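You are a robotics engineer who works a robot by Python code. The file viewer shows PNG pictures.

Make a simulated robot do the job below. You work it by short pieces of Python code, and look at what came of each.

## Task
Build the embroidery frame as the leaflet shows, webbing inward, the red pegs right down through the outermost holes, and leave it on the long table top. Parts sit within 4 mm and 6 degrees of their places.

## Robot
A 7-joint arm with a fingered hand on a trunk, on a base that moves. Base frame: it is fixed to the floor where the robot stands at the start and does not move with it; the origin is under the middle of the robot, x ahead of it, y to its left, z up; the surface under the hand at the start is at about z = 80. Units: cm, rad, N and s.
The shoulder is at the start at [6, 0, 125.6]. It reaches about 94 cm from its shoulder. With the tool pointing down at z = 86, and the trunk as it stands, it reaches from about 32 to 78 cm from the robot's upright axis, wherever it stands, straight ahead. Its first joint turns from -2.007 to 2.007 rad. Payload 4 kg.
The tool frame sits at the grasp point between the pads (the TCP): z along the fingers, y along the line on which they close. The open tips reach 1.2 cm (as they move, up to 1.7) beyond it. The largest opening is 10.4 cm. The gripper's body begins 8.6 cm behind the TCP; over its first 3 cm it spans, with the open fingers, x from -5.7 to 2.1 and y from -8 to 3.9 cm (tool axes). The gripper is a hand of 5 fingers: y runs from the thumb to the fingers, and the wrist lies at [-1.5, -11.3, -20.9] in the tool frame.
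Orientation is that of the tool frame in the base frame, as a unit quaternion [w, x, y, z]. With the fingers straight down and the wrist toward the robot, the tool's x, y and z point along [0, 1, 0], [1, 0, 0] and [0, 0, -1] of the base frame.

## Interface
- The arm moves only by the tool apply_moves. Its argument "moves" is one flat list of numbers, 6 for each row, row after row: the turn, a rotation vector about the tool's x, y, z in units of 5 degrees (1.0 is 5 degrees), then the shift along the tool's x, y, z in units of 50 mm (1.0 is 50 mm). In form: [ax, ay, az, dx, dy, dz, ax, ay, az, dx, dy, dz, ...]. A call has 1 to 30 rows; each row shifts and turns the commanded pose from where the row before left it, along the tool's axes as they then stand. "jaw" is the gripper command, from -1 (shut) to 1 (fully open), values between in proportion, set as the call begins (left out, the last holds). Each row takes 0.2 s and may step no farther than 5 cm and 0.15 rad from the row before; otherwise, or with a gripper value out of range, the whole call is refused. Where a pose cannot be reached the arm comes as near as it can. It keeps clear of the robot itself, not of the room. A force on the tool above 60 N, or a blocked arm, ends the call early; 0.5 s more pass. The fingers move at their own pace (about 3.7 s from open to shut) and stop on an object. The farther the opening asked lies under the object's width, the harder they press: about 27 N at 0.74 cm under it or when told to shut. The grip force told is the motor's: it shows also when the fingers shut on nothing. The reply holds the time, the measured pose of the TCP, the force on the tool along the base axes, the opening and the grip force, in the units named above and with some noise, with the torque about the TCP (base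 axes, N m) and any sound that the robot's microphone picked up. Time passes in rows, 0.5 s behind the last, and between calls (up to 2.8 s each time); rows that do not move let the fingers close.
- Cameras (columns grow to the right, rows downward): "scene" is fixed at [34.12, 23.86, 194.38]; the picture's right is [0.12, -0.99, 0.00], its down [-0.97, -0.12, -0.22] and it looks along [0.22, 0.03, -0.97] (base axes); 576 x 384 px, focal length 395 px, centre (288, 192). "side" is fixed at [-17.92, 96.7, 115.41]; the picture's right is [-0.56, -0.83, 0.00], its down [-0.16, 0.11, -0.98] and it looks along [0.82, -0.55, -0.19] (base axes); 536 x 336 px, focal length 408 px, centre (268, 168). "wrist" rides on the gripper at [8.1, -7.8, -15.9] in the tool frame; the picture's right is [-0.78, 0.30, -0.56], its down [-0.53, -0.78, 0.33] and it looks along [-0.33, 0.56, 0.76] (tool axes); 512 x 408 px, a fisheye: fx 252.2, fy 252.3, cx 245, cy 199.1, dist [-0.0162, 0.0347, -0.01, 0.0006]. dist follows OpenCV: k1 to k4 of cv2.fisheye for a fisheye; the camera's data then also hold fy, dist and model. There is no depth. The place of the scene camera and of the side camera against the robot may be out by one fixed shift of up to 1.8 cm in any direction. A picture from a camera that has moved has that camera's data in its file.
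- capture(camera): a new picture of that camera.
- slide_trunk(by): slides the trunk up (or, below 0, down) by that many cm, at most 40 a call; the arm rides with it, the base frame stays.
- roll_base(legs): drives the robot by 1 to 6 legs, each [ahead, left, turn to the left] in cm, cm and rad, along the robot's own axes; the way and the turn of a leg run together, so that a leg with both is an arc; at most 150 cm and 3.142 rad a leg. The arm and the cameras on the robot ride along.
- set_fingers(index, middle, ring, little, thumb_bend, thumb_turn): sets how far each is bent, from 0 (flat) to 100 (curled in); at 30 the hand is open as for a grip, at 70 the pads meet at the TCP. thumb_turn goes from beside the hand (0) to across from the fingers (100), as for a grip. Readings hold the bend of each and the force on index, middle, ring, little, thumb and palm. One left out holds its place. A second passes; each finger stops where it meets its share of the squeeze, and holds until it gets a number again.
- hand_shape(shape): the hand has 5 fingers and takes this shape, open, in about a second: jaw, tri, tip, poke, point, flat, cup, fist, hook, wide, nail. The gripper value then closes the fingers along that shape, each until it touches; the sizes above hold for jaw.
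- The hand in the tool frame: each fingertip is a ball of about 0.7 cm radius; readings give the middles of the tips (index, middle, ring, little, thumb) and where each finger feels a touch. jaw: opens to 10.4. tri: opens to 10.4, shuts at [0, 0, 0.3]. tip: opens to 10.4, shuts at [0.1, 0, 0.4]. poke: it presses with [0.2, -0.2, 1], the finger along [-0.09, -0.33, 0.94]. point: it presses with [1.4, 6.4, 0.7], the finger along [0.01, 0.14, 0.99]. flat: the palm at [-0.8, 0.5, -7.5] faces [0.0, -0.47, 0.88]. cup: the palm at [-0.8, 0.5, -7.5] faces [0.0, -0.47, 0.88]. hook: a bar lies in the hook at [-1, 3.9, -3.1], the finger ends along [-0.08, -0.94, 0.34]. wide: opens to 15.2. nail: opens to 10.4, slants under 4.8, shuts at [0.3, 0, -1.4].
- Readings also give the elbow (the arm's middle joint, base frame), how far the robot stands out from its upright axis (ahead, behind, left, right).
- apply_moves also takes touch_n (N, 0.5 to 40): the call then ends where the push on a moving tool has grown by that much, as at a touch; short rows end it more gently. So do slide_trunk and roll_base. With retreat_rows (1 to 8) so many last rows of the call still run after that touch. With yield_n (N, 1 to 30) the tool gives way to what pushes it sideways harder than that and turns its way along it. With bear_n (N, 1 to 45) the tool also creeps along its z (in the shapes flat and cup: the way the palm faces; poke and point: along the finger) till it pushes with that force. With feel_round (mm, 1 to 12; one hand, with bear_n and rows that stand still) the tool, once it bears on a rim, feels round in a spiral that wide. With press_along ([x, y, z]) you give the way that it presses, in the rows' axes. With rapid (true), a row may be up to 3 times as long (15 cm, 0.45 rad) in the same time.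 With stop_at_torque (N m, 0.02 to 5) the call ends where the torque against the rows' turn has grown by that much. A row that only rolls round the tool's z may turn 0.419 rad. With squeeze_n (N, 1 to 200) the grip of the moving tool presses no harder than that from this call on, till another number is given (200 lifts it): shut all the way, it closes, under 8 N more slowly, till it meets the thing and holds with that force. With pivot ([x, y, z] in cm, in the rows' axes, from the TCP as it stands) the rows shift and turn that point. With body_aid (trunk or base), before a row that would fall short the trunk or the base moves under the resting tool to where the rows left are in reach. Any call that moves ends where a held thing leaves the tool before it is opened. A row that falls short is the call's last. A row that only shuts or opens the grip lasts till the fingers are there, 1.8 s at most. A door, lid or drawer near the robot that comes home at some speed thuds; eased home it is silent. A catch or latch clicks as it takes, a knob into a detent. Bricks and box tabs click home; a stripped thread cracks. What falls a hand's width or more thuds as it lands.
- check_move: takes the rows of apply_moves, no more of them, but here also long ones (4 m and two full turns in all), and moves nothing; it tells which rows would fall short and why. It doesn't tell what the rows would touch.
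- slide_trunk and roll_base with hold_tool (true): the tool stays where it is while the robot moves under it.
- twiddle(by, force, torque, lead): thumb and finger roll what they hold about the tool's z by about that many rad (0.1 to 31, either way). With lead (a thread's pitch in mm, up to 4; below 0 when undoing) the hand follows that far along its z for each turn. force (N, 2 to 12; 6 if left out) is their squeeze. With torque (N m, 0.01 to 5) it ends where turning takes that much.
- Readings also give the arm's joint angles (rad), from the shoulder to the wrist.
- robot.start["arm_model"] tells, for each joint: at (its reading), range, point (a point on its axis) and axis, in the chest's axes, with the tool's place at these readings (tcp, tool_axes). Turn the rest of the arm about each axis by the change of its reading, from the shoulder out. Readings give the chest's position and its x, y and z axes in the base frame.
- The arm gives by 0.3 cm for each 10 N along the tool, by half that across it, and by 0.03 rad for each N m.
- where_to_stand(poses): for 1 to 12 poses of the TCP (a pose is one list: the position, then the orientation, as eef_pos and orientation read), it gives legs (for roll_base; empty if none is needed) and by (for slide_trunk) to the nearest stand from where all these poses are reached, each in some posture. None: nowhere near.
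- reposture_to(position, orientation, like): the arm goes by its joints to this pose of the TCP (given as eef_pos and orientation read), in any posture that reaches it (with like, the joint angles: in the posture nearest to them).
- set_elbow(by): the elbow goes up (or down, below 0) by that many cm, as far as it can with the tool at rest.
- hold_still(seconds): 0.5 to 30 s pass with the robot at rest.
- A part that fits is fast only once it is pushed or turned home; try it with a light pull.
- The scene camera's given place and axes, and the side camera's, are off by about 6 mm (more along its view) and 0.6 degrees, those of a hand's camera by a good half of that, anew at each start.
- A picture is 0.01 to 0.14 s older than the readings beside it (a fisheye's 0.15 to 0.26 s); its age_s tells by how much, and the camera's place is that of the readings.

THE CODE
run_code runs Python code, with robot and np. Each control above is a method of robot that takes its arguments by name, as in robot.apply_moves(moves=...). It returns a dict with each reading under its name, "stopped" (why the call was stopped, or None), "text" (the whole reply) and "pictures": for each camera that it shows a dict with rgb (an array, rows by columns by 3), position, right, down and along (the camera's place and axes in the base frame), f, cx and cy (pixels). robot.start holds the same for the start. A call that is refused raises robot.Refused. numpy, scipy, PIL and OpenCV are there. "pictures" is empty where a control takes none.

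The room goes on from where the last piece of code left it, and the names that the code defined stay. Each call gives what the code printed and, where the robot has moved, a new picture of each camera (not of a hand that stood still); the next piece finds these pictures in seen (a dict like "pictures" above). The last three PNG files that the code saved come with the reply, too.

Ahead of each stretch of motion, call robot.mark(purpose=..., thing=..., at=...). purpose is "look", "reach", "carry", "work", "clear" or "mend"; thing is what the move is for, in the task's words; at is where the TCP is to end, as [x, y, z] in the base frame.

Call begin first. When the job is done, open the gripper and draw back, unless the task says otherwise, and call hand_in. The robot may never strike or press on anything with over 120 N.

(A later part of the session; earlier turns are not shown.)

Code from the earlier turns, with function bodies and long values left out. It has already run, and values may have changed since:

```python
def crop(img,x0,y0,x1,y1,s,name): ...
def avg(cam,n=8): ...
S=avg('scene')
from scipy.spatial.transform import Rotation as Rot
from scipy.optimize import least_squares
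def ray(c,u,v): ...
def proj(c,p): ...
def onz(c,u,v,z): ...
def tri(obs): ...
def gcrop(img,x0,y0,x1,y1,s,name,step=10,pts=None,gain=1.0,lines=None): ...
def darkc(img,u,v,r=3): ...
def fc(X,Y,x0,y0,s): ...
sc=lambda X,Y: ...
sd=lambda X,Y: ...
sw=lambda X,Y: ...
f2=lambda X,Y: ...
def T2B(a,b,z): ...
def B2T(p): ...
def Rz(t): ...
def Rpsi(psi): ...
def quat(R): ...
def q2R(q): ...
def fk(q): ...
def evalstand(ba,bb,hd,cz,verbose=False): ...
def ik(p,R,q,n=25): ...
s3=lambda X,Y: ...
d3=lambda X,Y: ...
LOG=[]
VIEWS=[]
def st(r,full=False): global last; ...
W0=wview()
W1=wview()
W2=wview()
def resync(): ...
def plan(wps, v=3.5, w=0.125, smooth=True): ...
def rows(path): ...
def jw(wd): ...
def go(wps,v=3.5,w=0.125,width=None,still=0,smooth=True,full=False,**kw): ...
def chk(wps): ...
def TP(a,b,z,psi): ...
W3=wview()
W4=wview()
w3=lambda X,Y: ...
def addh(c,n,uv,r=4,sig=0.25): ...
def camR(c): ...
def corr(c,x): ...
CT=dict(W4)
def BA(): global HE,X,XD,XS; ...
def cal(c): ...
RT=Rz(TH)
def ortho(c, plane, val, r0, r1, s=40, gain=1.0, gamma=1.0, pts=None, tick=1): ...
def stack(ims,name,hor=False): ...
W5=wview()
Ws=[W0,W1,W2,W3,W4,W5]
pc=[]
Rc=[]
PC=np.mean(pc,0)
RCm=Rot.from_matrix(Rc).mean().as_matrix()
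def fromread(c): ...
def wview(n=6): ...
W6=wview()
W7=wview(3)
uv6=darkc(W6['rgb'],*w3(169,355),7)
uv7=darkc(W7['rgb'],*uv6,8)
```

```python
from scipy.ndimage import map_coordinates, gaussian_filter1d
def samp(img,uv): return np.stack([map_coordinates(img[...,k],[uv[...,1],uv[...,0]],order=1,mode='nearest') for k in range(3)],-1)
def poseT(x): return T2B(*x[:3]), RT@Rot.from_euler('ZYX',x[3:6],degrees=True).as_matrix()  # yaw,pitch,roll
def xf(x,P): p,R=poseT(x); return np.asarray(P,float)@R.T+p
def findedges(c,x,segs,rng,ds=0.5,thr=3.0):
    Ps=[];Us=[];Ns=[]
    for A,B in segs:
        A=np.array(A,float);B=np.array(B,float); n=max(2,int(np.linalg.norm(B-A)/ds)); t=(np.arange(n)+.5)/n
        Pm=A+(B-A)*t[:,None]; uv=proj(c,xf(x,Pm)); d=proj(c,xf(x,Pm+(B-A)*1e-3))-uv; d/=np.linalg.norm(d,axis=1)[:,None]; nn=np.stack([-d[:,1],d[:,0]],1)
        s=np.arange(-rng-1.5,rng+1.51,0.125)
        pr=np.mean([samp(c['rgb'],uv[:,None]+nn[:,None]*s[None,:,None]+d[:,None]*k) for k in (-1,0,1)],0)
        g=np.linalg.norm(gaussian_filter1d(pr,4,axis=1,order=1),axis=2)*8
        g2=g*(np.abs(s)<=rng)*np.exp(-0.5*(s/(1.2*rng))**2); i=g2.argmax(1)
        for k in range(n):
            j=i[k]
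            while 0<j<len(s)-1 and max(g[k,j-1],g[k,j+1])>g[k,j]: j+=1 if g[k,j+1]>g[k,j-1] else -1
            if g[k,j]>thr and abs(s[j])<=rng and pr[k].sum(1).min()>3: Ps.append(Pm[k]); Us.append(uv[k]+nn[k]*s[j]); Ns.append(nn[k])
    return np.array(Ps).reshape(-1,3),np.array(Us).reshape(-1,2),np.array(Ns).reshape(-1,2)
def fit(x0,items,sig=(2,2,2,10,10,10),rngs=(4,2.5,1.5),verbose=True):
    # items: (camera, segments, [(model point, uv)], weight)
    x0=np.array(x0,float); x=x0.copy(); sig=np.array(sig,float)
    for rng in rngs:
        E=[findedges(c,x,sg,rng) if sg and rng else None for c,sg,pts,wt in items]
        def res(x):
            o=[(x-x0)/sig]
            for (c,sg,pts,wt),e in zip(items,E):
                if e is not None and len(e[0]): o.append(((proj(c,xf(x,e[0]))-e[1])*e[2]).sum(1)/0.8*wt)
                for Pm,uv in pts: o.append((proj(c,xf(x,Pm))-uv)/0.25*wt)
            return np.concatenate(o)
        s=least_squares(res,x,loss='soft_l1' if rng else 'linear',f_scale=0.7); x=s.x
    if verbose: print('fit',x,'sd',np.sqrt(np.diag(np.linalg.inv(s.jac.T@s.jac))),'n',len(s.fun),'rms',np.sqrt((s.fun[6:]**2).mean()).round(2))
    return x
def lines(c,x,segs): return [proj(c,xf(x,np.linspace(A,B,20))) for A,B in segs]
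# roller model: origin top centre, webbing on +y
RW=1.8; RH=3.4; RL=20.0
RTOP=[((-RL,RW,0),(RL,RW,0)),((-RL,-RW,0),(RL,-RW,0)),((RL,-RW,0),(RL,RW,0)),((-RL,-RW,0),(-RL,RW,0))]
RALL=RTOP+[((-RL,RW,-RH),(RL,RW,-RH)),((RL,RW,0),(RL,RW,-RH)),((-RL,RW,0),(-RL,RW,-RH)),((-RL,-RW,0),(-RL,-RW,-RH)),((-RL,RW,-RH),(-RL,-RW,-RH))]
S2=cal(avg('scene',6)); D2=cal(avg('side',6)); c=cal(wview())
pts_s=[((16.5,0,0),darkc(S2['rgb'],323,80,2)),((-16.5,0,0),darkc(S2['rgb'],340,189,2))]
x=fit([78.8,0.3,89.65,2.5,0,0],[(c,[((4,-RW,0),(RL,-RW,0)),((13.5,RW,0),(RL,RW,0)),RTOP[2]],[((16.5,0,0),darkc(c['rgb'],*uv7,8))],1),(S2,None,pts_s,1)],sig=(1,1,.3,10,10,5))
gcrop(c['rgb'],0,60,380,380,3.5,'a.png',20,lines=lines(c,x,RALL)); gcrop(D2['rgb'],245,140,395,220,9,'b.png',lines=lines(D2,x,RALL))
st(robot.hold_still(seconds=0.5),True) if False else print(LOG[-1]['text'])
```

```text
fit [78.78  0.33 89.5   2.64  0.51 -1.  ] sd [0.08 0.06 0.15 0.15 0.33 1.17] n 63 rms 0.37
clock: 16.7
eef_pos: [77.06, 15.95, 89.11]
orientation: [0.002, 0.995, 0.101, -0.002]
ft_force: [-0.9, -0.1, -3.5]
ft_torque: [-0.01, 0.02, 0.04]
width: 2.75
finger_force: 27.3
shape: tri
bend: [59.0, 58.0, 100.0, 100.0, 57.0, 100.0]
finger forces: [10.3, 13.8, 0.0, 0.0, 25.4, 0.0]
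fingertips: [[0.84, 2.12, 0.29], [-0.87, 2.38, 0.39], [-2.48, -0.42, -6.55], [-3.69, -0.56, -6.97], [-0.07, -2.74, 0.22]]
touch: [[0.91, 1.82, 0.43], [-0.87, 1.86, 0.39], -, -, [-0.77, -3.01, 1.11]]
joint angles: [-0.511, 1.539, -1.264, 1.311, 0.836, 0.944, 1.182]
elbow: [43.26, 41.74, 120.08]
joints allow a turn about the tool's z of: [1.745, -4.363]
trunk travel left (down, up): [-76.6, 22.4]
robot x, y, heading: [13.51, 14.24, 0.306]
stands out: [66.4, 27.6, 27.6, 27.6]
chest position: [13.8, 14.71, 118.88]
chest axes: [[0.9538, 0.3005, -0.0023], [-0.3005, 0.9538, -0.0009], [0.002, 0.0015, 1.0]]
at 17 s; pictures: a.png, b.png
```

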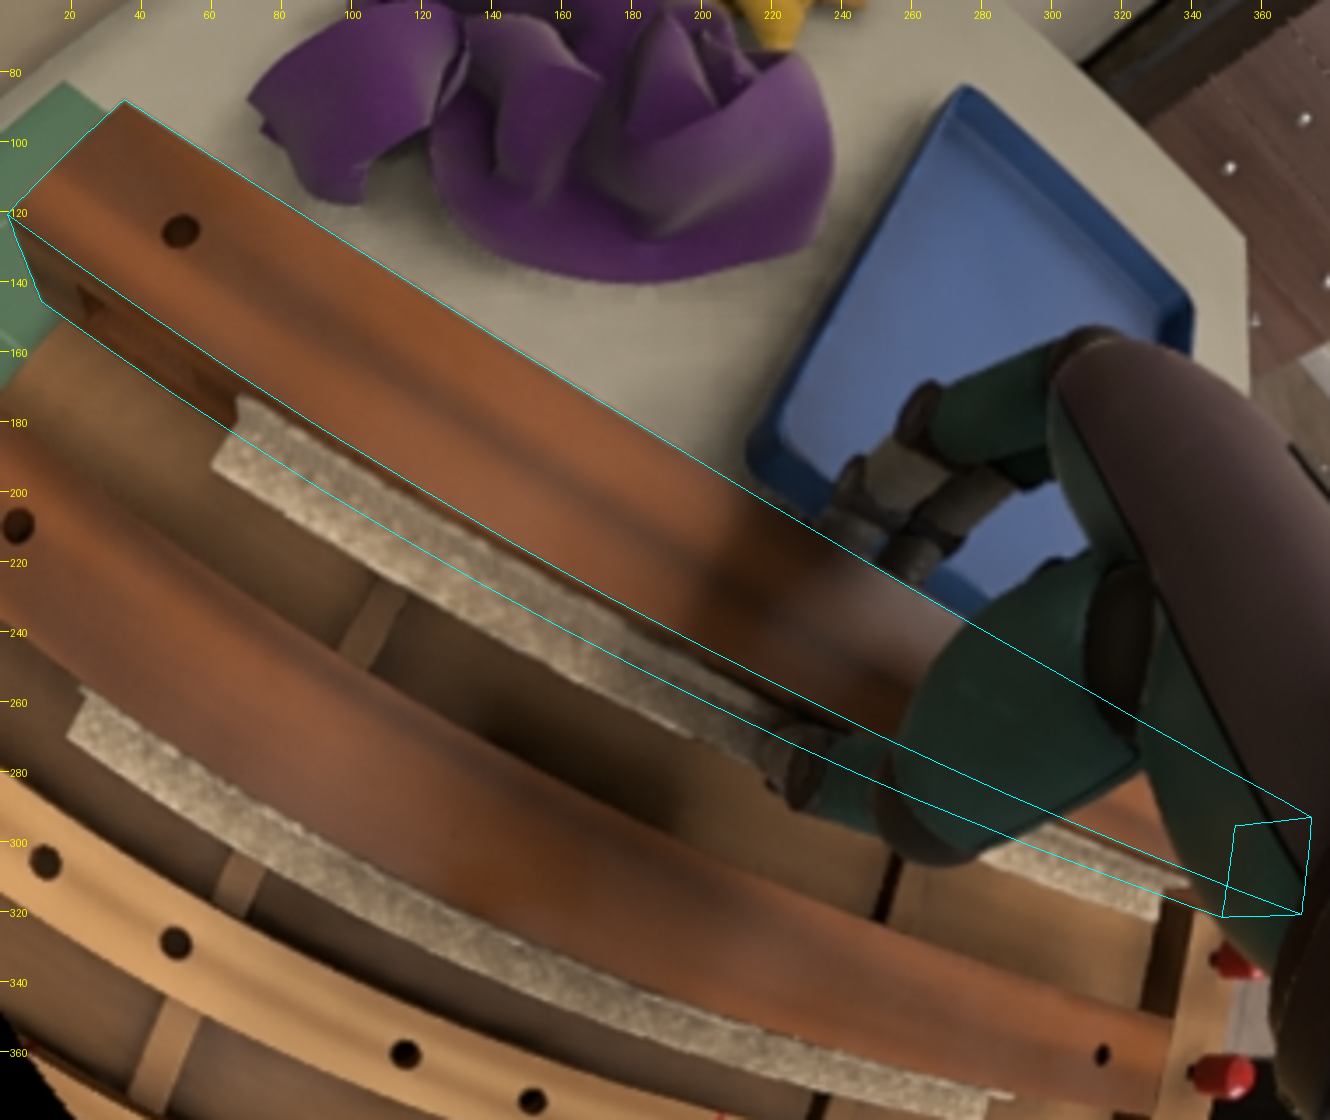

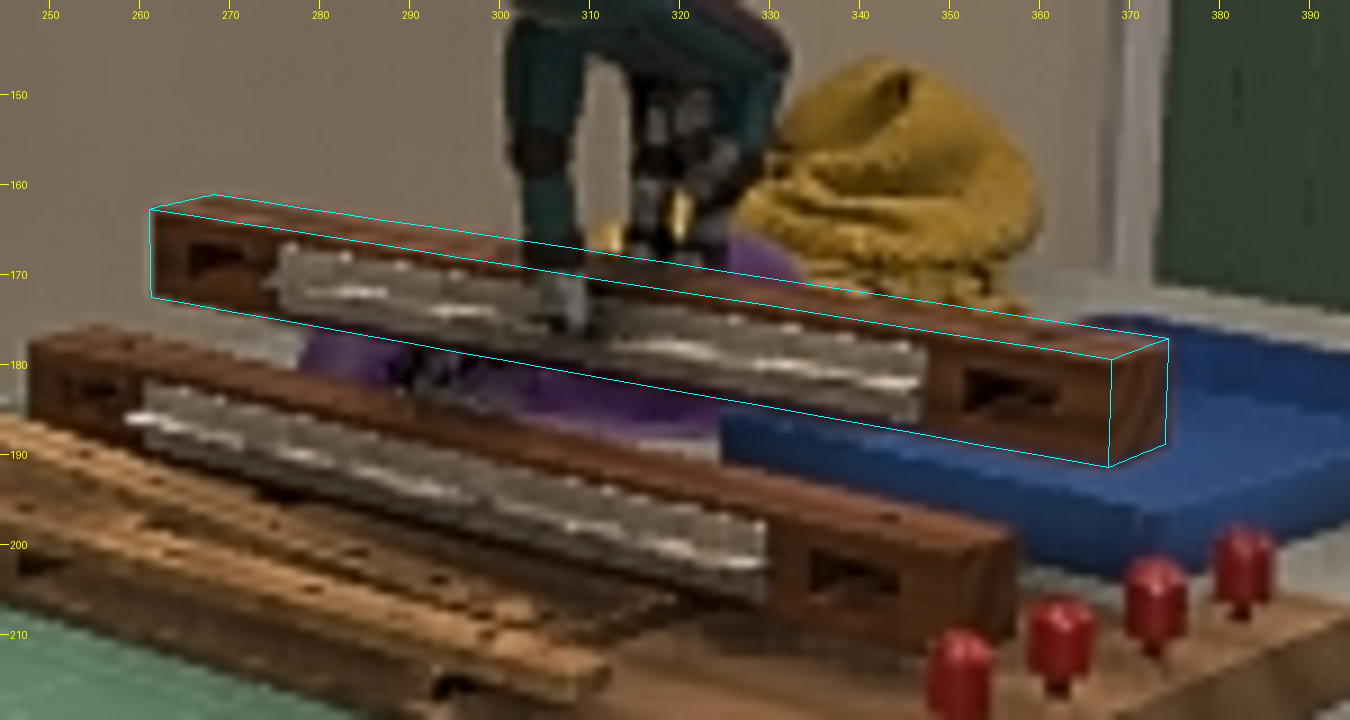

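```python
go([TP(76,6,93,-75),TP(69,28,93,0),TP(67.6,45,90,76),TP(67.8,48.8,85.3,87.5)],v=3,w=0.125,still=2,full=True)
W9=wview(); crop(W9['rgb'],0,0,512,408,3,'a.png')
S2=cal(avg('scene',4)); ortho(S2,'z',85.7,(42,97),(15,65),22,tick=2).save('b.png')
D2=cal(avg('side',4)); crop(D2['rgb'],100,170,330,310,6,'c.png')
```

```text
t 22.6 T [67.55 48.45 85.22] psi,ra,rb [87.43 -0.31  0.27] F [ 0.35  0.23 -3.2 ] M [-0.   -0.02 -0.01] w 2.8 g 26.9 stop None
clock: 22.6
eef_pos: [56.64, 60.85, 85.22]
orientation: [-0.002, -0.077, 0.997, -0.003]
ft_force: [0.3, 0.3, -3.2]
mean force: [0.1, 0.11, -3.71]
ft_torque: [0.0, -0.02, -0.01]
width: 2.8
finger_force: 26.9
shape: tri
bend: [58.0, 58.0, 100.0, 100.0, 55.0, 100.0]
finger forces: [11.9, 12.1, 0.0, 0.0, 25.5, 0.0]
fingertips: [[0.86, 2.31, 0.29], [-0.87, 2.38, 0.39], [-2.48, -0.42, -6.55], [-3.69, -0.56, -6.97], [-0.02, -2.81, 0.27]]
touch: [[0.74, 1.85, 0.35], [-0.96, 1.7, 0.42], -, -, [-0.51, -3.0, 1.1]]
joint angles: [0.129, 1.333, 0.853, 1.382, -0.501, 0.417, -0.908]
elbow: [52.71, 22.36, 126.75]
joints allow a turn about the tool's z of: [3.665, -1.745]
trunk travel left (down, up): [-76.6, 22.4]
robot x, y, heading: [13.51, 14.24, 0.306]
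stands out: [61.6, 27.6, 37.2, 27.6]
chest position: [13.77, 14.66, 118.59]
chest axes: [[0.9538, 0.3005, -0.0023], [-0.3005, 0.9538, -0.0011], [0.0018, 0.0018, 1.0]]
   err [-0.25 -0.35 -0.08] [-0.31  0.27 -0.07]
at 23 s; pictures: scene, wrist, side, a.png, b.png, c.png
```

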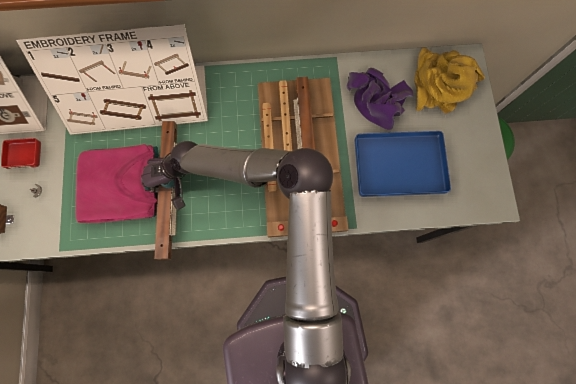

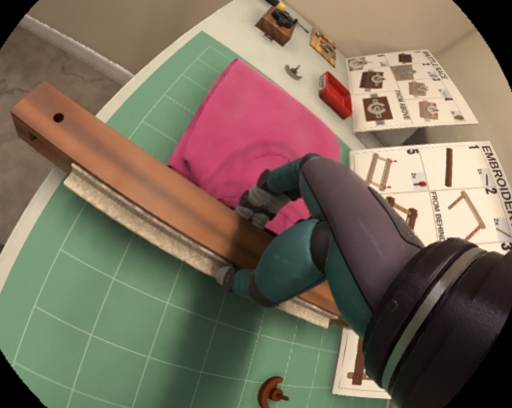

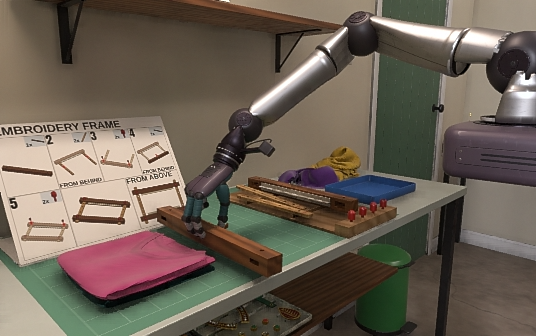

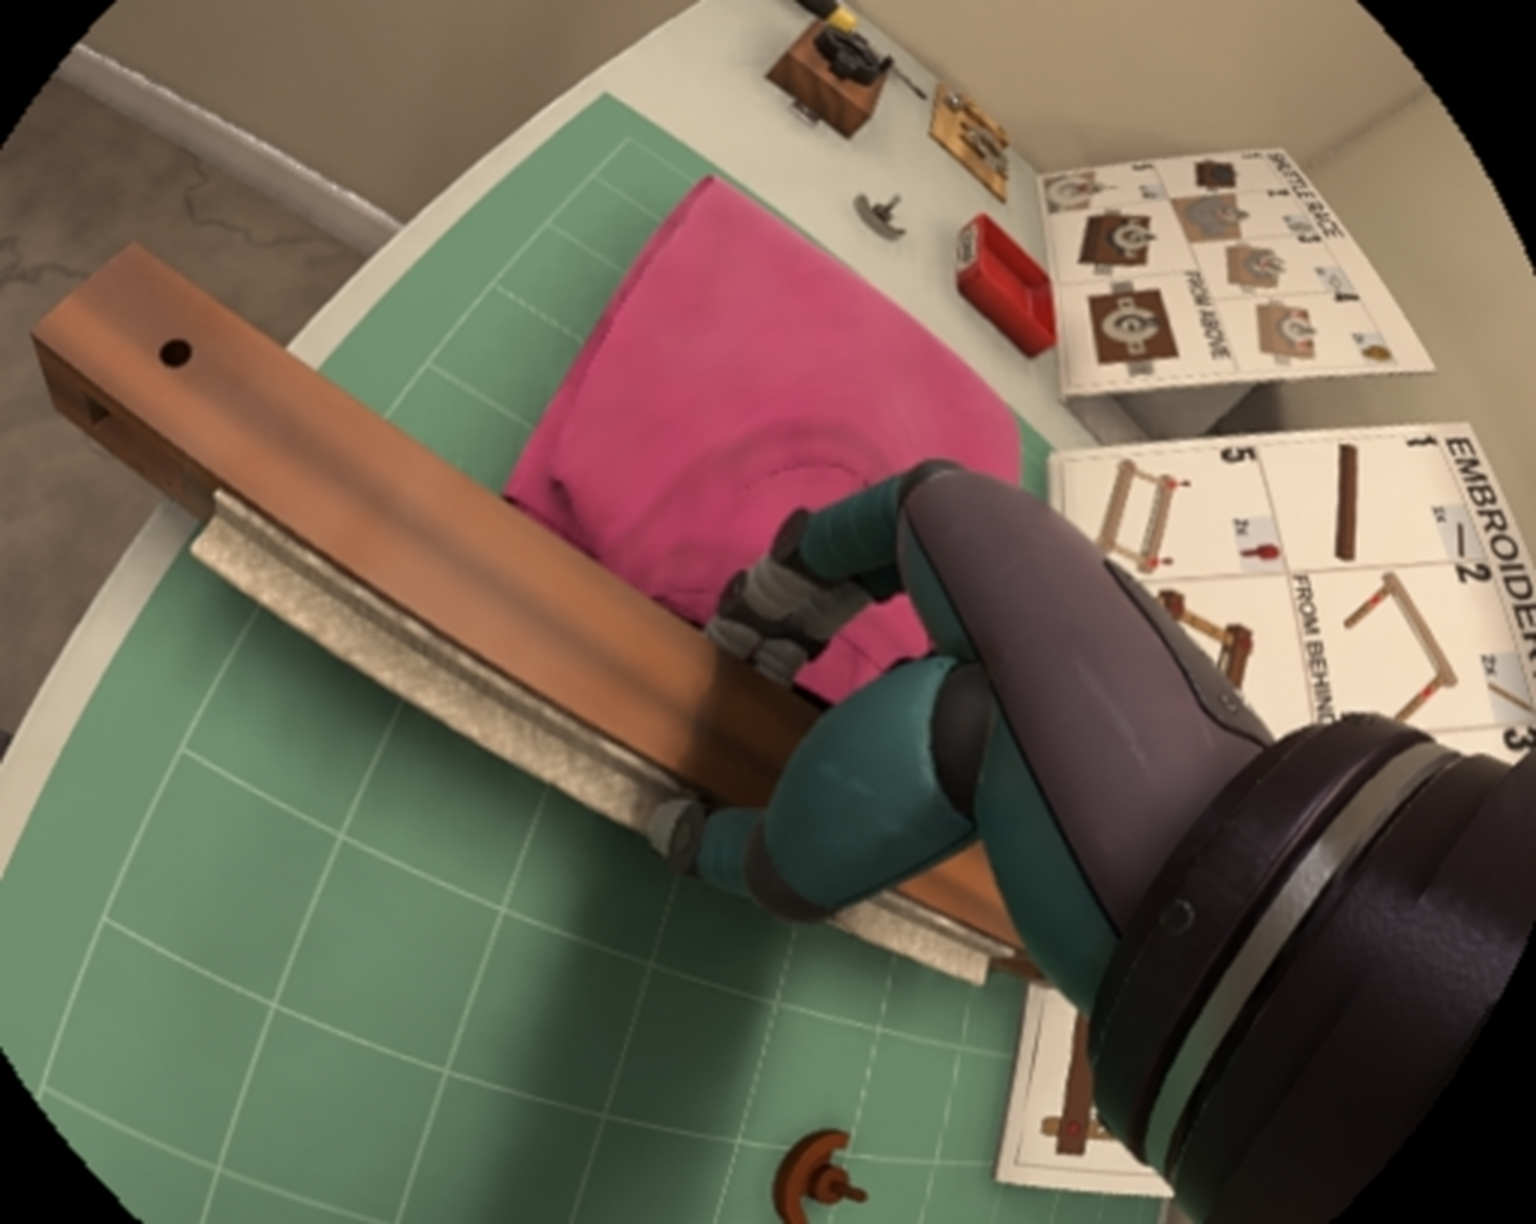

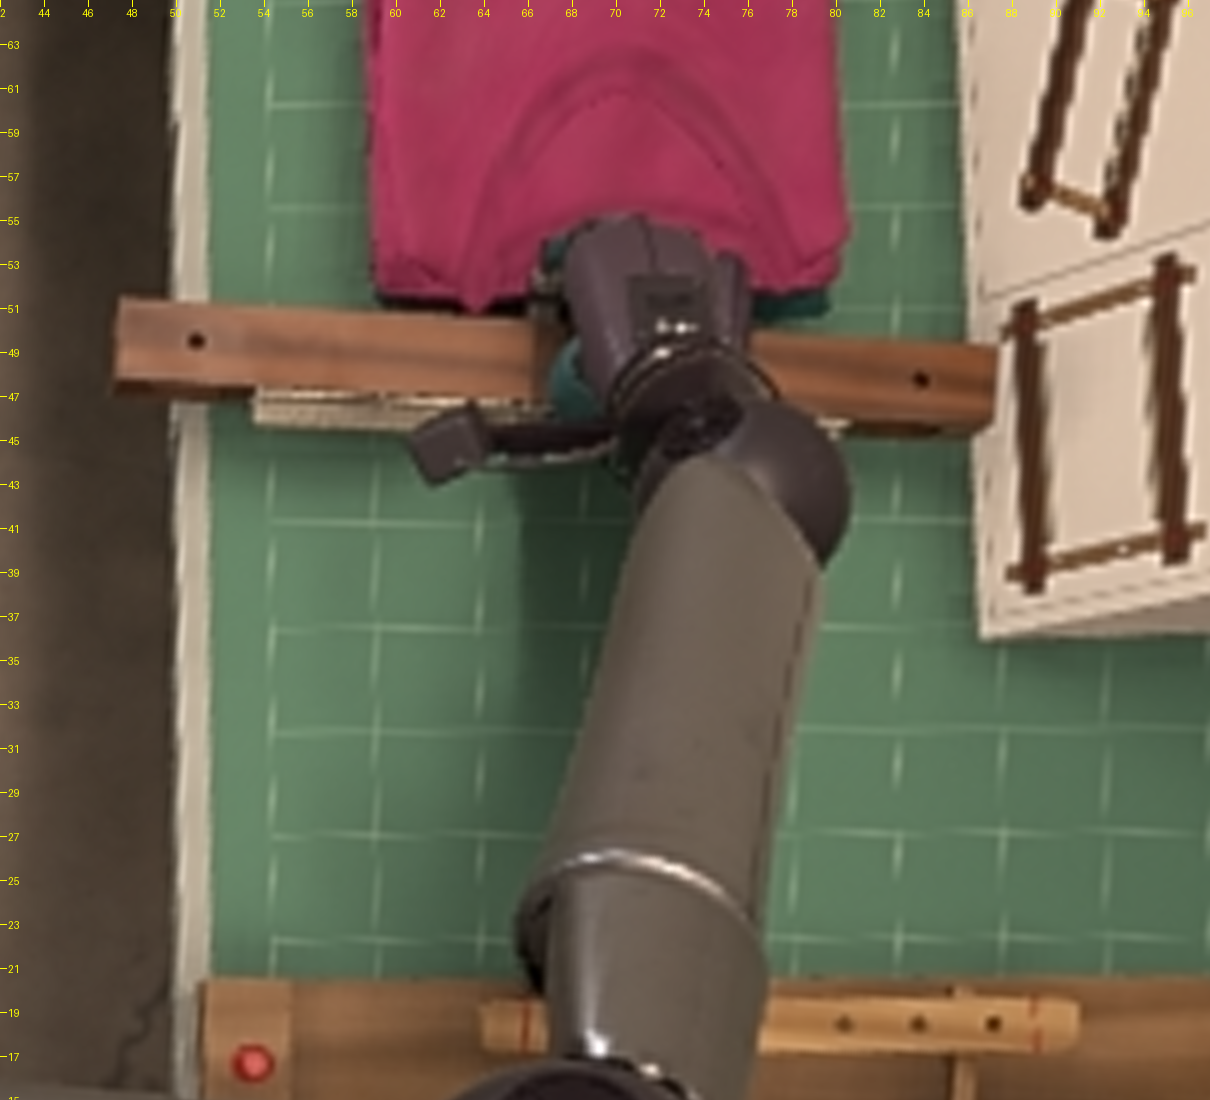

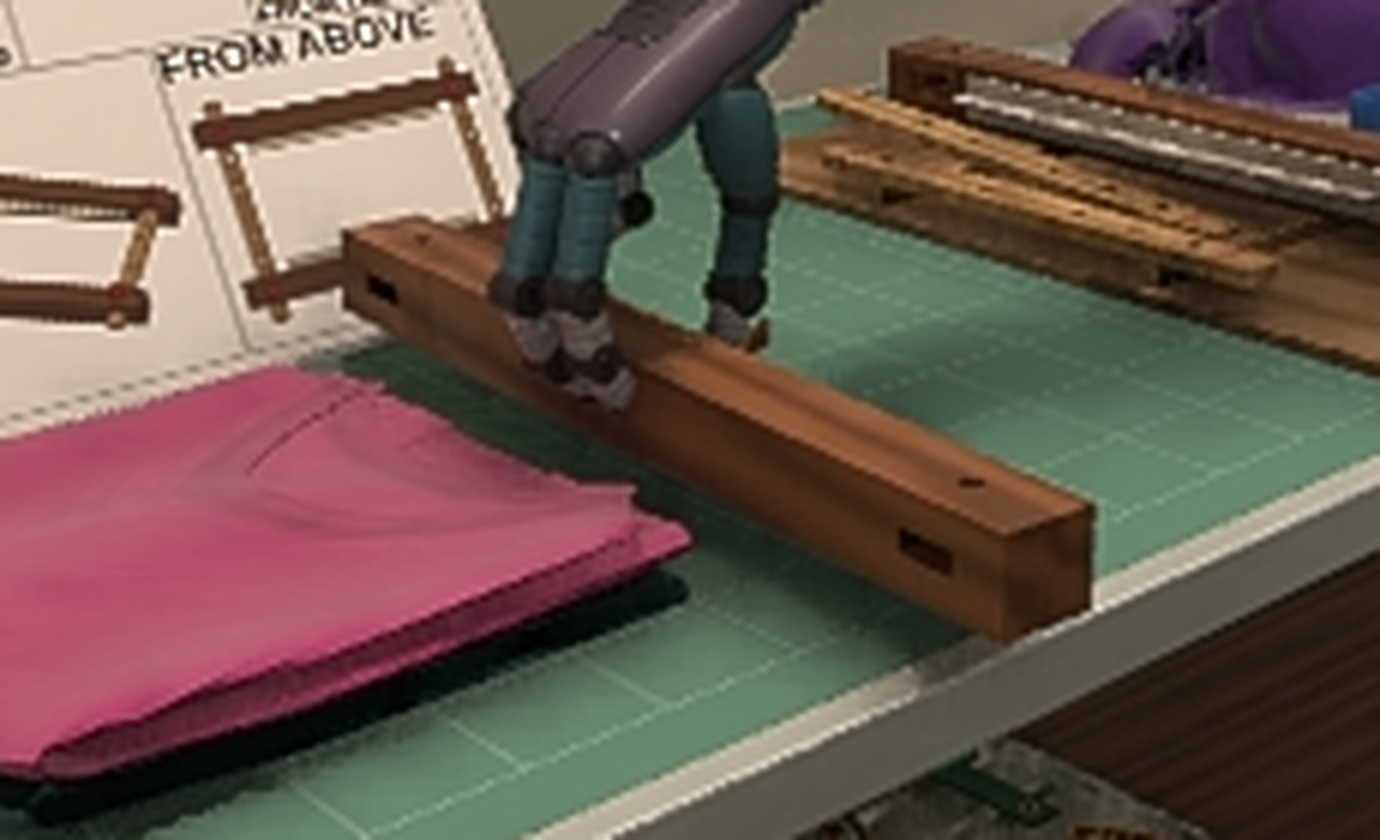

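```python
def holeS(c,a,b,z,r=2):
    uv=proj(c,T2B(a,b,z)); u,v=np.round(uv).astype(int); g=c['rgb'][v-3:v+4,u-3:u+4,0]; j,i=np.unravel_index(g.argmin(),g.shape)
    return B2T(onz(c,*darkc(c['rgb'],u-3+i,v-3+j,r),z))
go([TP(68.2,49.1,83.5,90.5)],v=0.5,w=0.015)
S2=cal(avg('scene',4)); ortho(S2,'z',83.9,(42,97),(15,65),22,tick=2).save('b.png')
n_,f_=holeS(S2,51.4,49,83.9),holeS(S2,84.4,49,83.9); print(n_,f_,np.degrees(np.arctan2(*(f_-n_)[[1,0]])))
D2=cal(avg('side',4)); crop(D2['rgb'],100,170,330,310,6,'c.png')
```

```text
t 24.1 T [68.17 48.83 83.74] psi,ra,rb [90.42  0.46 -0.04] F [-1.04 -1.12  3.4 ] M [ 0.2  -0.07  0.01] w 2.71 g 26.8 stop None
   err [-0.03 -0.27  0.24] [ 0.46 -0.04 -0.08]
[51.5  48.25 83.9 ] [84.76 49.8  83.9 ] 2.67289025472796
at 24 s; pictures: scene, wrist, side, b.png, c.png
```

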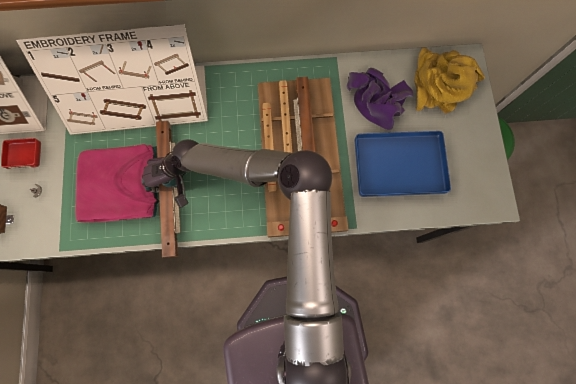

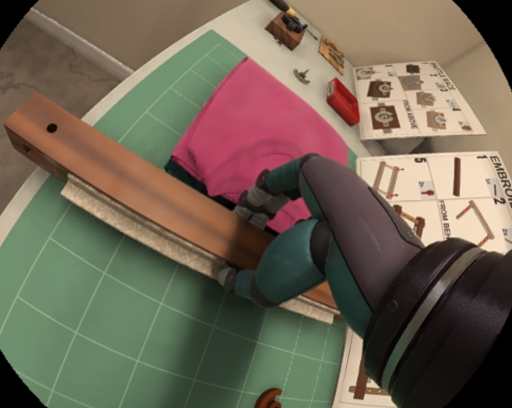

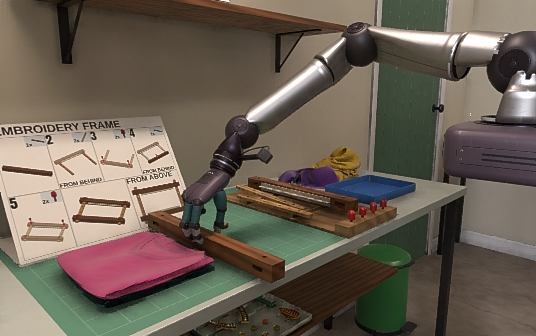

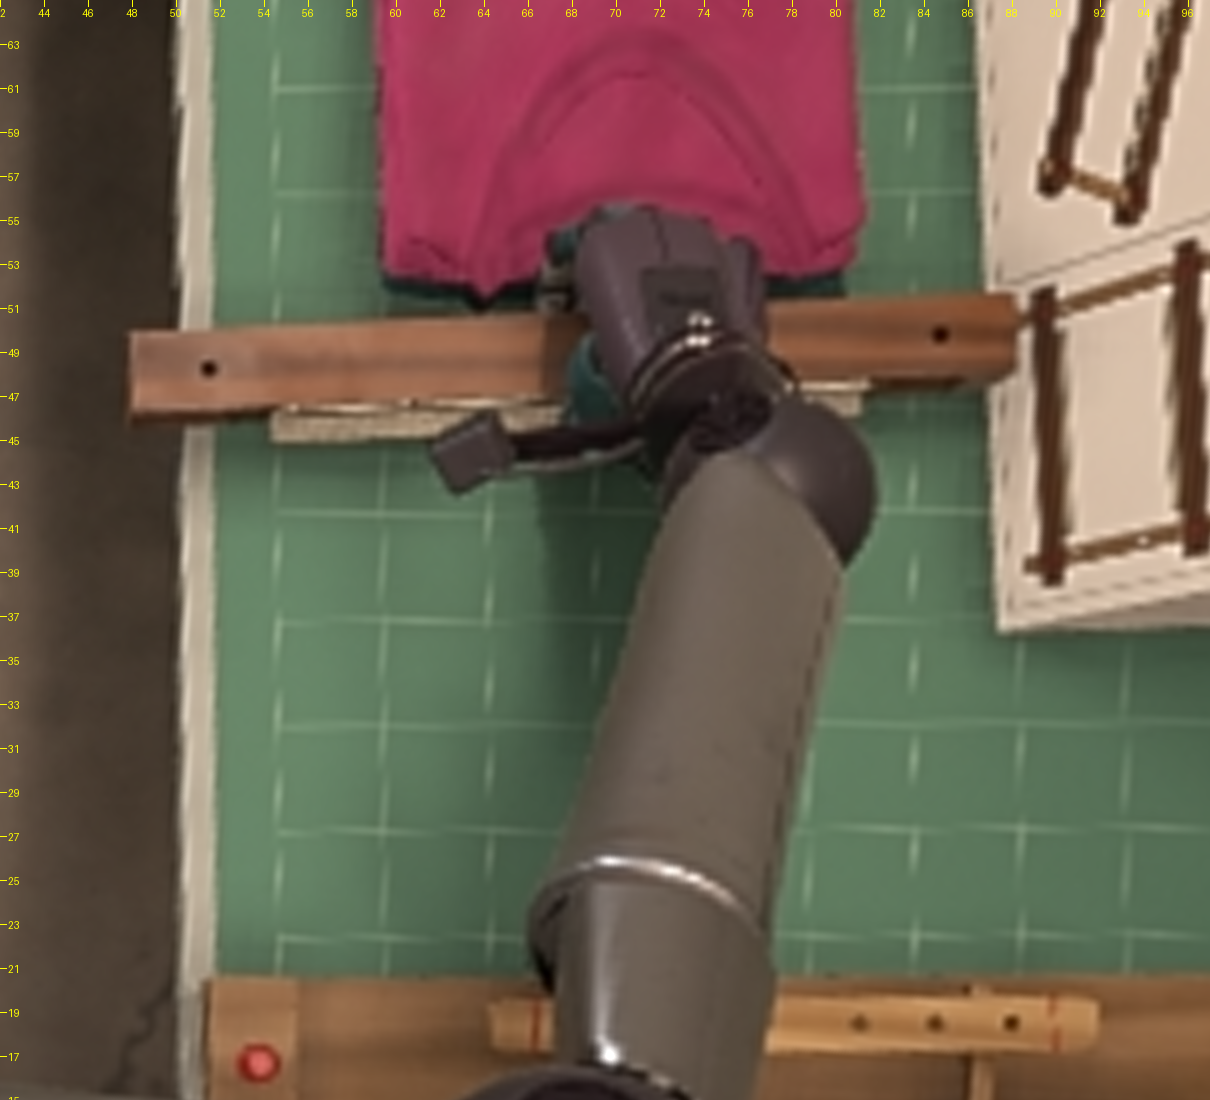

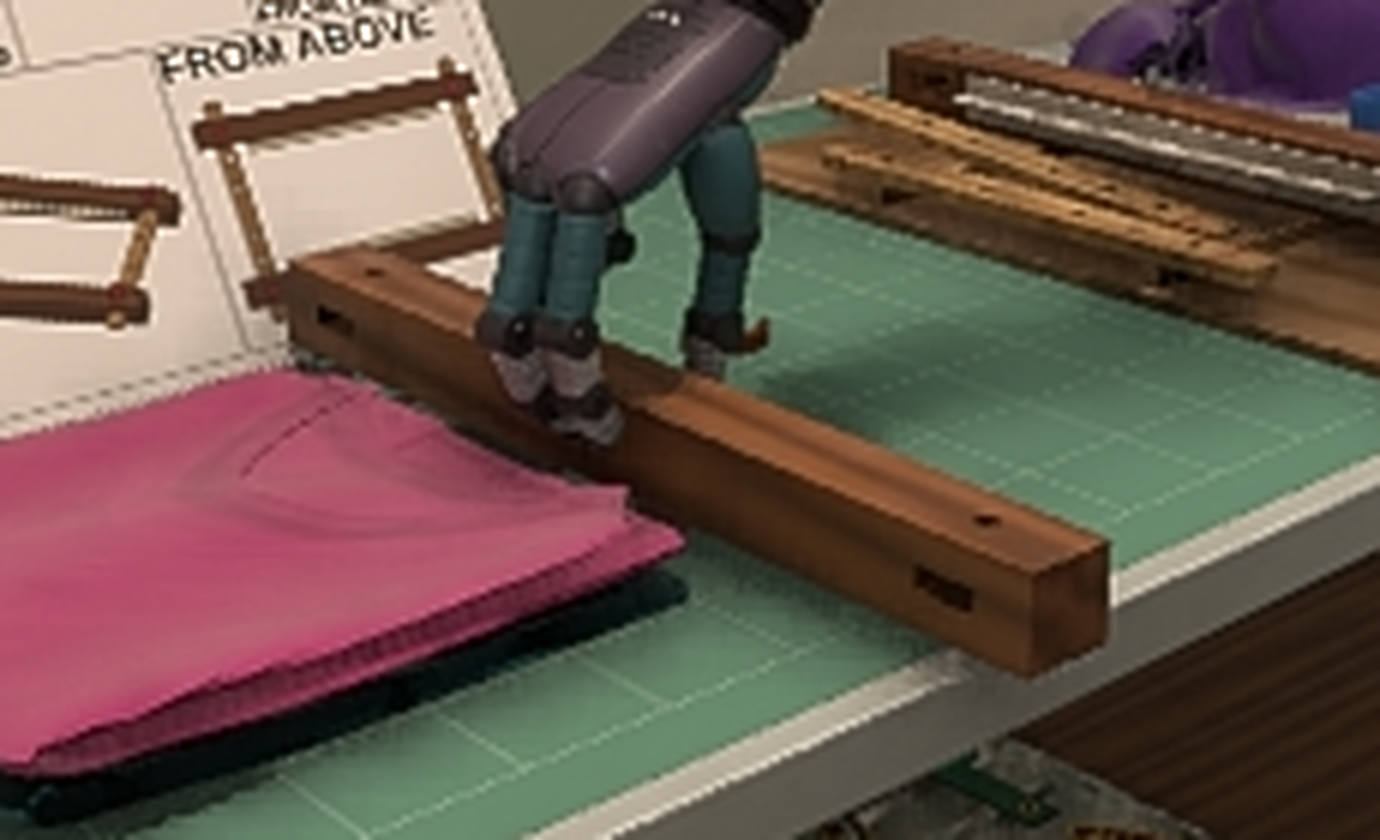

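```python
print(last['text'])
stack([ortho(cal(S),'z',82,(56,86),(46,84),20,tick=2),ortho(S2,'z',82,(56,86),(46,84),20,tick=2)],'a.png',True)
c=cal(wview()); 
x=fit([68.1,49,84.1,182.7,0,0],[(c,[((4,-RW,0),(RL,-RW,0)),((13.5,RW,0),(RL,RW,0)),RTOP[2]],[((16.5,0,0),darkc(c['rgb'],52,128,8))],1)],sig=(1,1,.3,10,10,5))
x=fit([68.1,49,84.1,182.7,0,0],[(D2,[((3,RW,0),(RL,RW,0)),((3,-RW,0),(RL,-RW,0)),((10,-RW,-RH),(RL,-RW,-RH)),((-RL,-RW,0),(-8,-RW,0)),((-RL,RW,0),(-10,RW,0)),((RL,RW,0),(RL,RW,-RH))],[],1),(S2,None,[((16.5,0,0),proj(S2,T2B(*n_))),((-16.5,0,0),proj(S2,T2B(*f_)))],1)],sig=(1,1,.3,10,10,5),rngs=(2,1.5))
gcrop(D2['rgb'],130,190,300,300,8,'b.png',lines=lines(D2,x,RTOP+[((-RL,-RW,-RH),(RL,-RW,-RH))]))
```

```text
clock: 24.1
eef_pos: [57.17, 61.34, 83.74]
orientation: [0.0, -0.103, 0.995, 0.004]
ft_force: [-0.8, -1.3, 3.4]
ft_torque: [0.21, -0.03, 0.01]
width: 2.71
finger_force: 26.8
shape: tri
bend: [59.0, 59.0, 100.0, 100.0, 57.0, 100.0]
finger forces: [10.6, 21.3, 0.1, 0.1, 26.8, 0.1]
fingertips: [[0.83, 2.18, 0.39], [-0.95, 2.1, 0.3], [-2.48, -0.42, -6.55], [-3.69, -0.56, -6.97], [-0.12, -2.81, 0.3]]
touch: [[0.85, 1.82, 0.26], [-0.87, 2.23, 0.45], -, -, [-0.74, -3.01, 1.08]]
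joint angles: [0.131, 1.403, 0.887, 1.318, -0.515, 0.459, -0.991]
elbow: [53.31, 22.47, 124.07]
joints allow a turn about the tool's z of: [3.491, -1.396]
trunk travel left (down, up): [-76.6, 22.4]
robot x, y, heading: [13.51, 14.23, 0.306]
stands out: [62.0, 27.6, 37.5, 27.6]
chest position: [13.75, 14.75, 118.57]
chest axes: [[0.9538, 0.3004, -0.0017], [-0.3004, 0.9538, -0.0007], [0.0014, 0.0011, 1.0]]
fit [ 68.07  48.82  84.21 182.59   1.5   -1.91] sd [0.08 0.16 0.27 0.43 0.67 1.22] n 59 rms 0.21
fit [ 68.    48.94  84.31 182.17   1.27  -1.81] sd [0.06 0.06 0.04 0.19 0.14 0.58] n 142 rms 0.39
at 24 s; pictures: a.png, b.png
```

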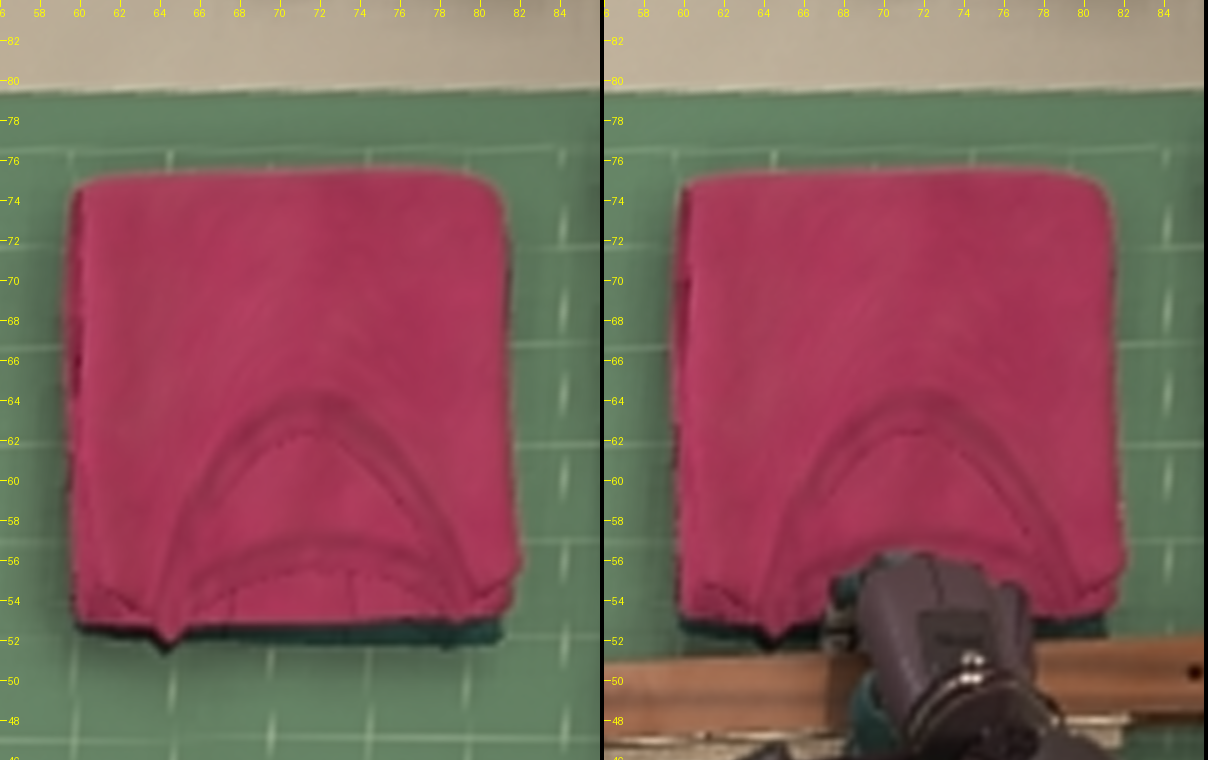

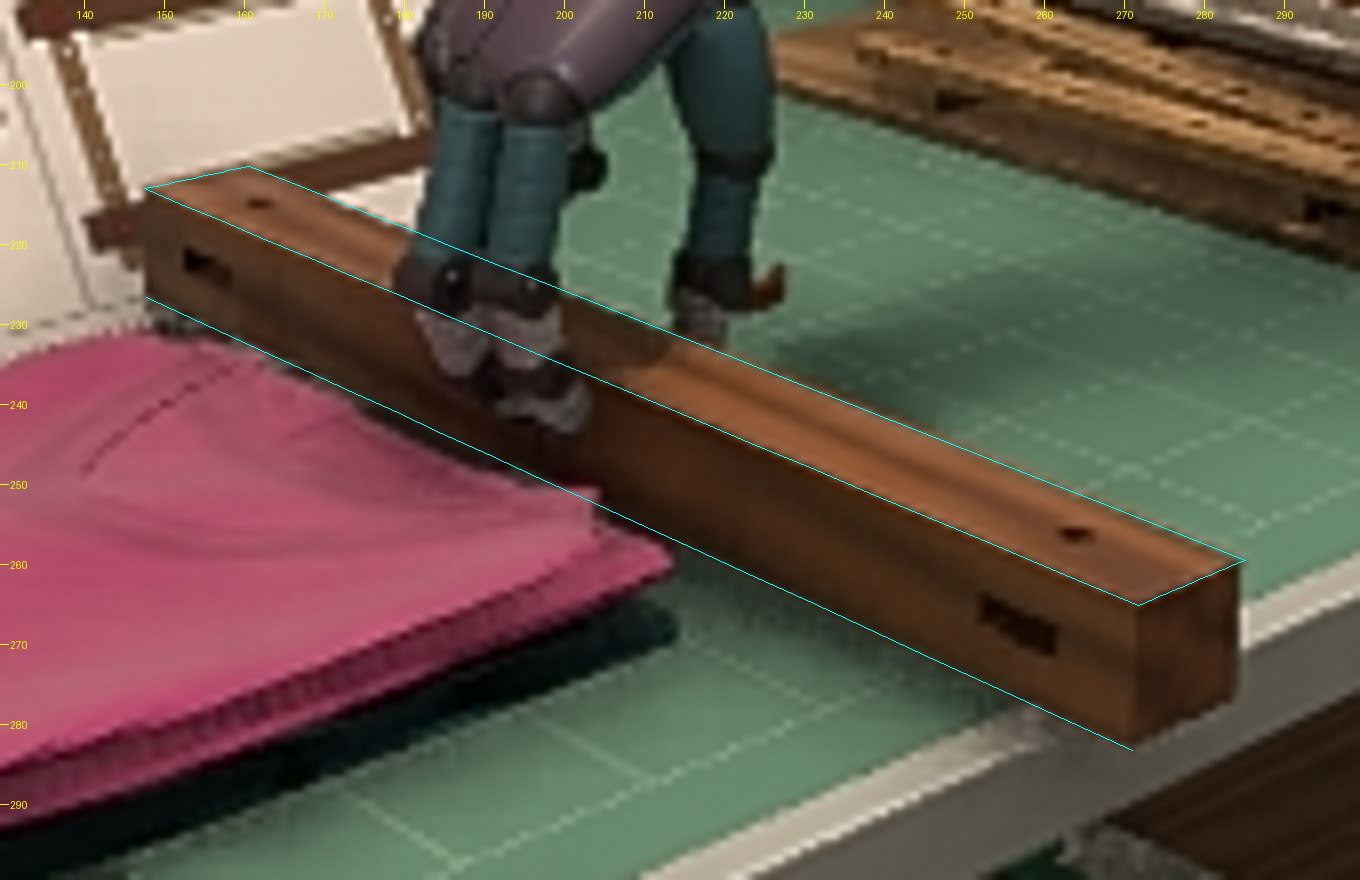

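```python
robot.mark(purpose='carry',thing='first roller',at=list(T2B(68.0,48.1,82.9)))
go([TP(68.1,48.2,83.75,88.6),TP(68.1,48.1,82.9,88.6)],v=0.25,w=0.012,still=2,full=True)
S2=cal(avg('scene',4)); 
n_,f_=holeS(S2,51.4,48,83.45),holeS(S2,84.4,48,83.45); print(n_,f_,np.degrees(np.arctan2(*(f_-n_)[[1,0]])))
D2=cal(avg('side',4)); crop(D2['rgb'],100,170,330,310,6,'c.png')
x=fit([*(n_+f_)/2,180,0,0],[(D2,[((3,RW,0),(RL,RW,0)),((3,-RW,0),(RL,-RW,0)),((10,-RW,-RH),(RL,-RW,-RH)),((-RL,-RW,0),(-8,-RW,0)),((-RL,RW,0),(-10,RW,0)),((RL,RW,0),(RL,RW,-RH))],[],1),(S2,None,[((16.5,0,0),proj(S2,T2B(*n_))),((-16.5,0,0),proj(S2,T2B(*f_)))],1)],sig=(1,1,.3,10,10,5),rngs=(0,2,1.5))
```

```text
t 26.5 T [68.1  47.84 83.01] psi,ra,rb [88.7   0.44 -0.16] F [ 0.8  -2.61  1.9 ] M [ 0.22 -0.03 -0.04] w 2.68 g 26.9 stop None
clock: 26.5
eef_pos: [57.3, 60.36, 83.01]
orientation: [0.001, -0.088, 0.996, 0.004]
ft_force: [1.3, -2.4, 1.9]
mean force: [0.28, -2.1, 3.14]
ft_torque: [0.22, 0.01, -0.04]
width: 2.68
finger_force: 26.9
shape: tri
bend: [58.0, 58.0, 100.0, 100.0, 55.0, 100.0]
finger forces: [12.2, 18.0, 0.0, 0.1, 27.1, 0.0]
fingertips: [[0.84, 2.29, 0.27], [-0.91, 2.33, 0.4], [-2.48, -0.42, -6.55], [-3.69, -0.56, -6.97], [0.07, -2.61, 0.33]]
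touch: [[0.81, 1.87, 0.4], [-0.87, 1.87, 0.29], -, -, [-0.61, -3.03, 1.08]]
joint angles: [0.148, 1.403, 0.867, 1.346, -0.517, 0.419, -0.977]
elbow: [53.31, 21.83, 124.49]
joints allow a turn about the tool's z of: [3.665, -1.571]
trunk travel left (down, up): [-76.6, 22.4]
robot x, y, heading: [13.51, 14.23, 0.306]
stands out: [61.9, 27.6, 36.6, 27.6]
chest position: [13.78, 14.76, 118.56]
chest axes: [[0.9538, 0.3003, -0.002], [-0.3003, 0.9538, -0.0007], [0.0017, 0.0012, 1.0]]
   err [ 0.   -0.26  0.11] [ 0.44 -0.16  0.1 ]
[51.41 48.08 83.45] [84.4  47.89 83.45] -0.3293896797440337
fit [ 67.93  48.01  83.47 179.56  -0.    -1.12] sd [0.06 0.05 0.04 0.18 0.14 0.58] n 146 rms 0.28
at 26 s; pictures: scene, wrist, side, c.png
```

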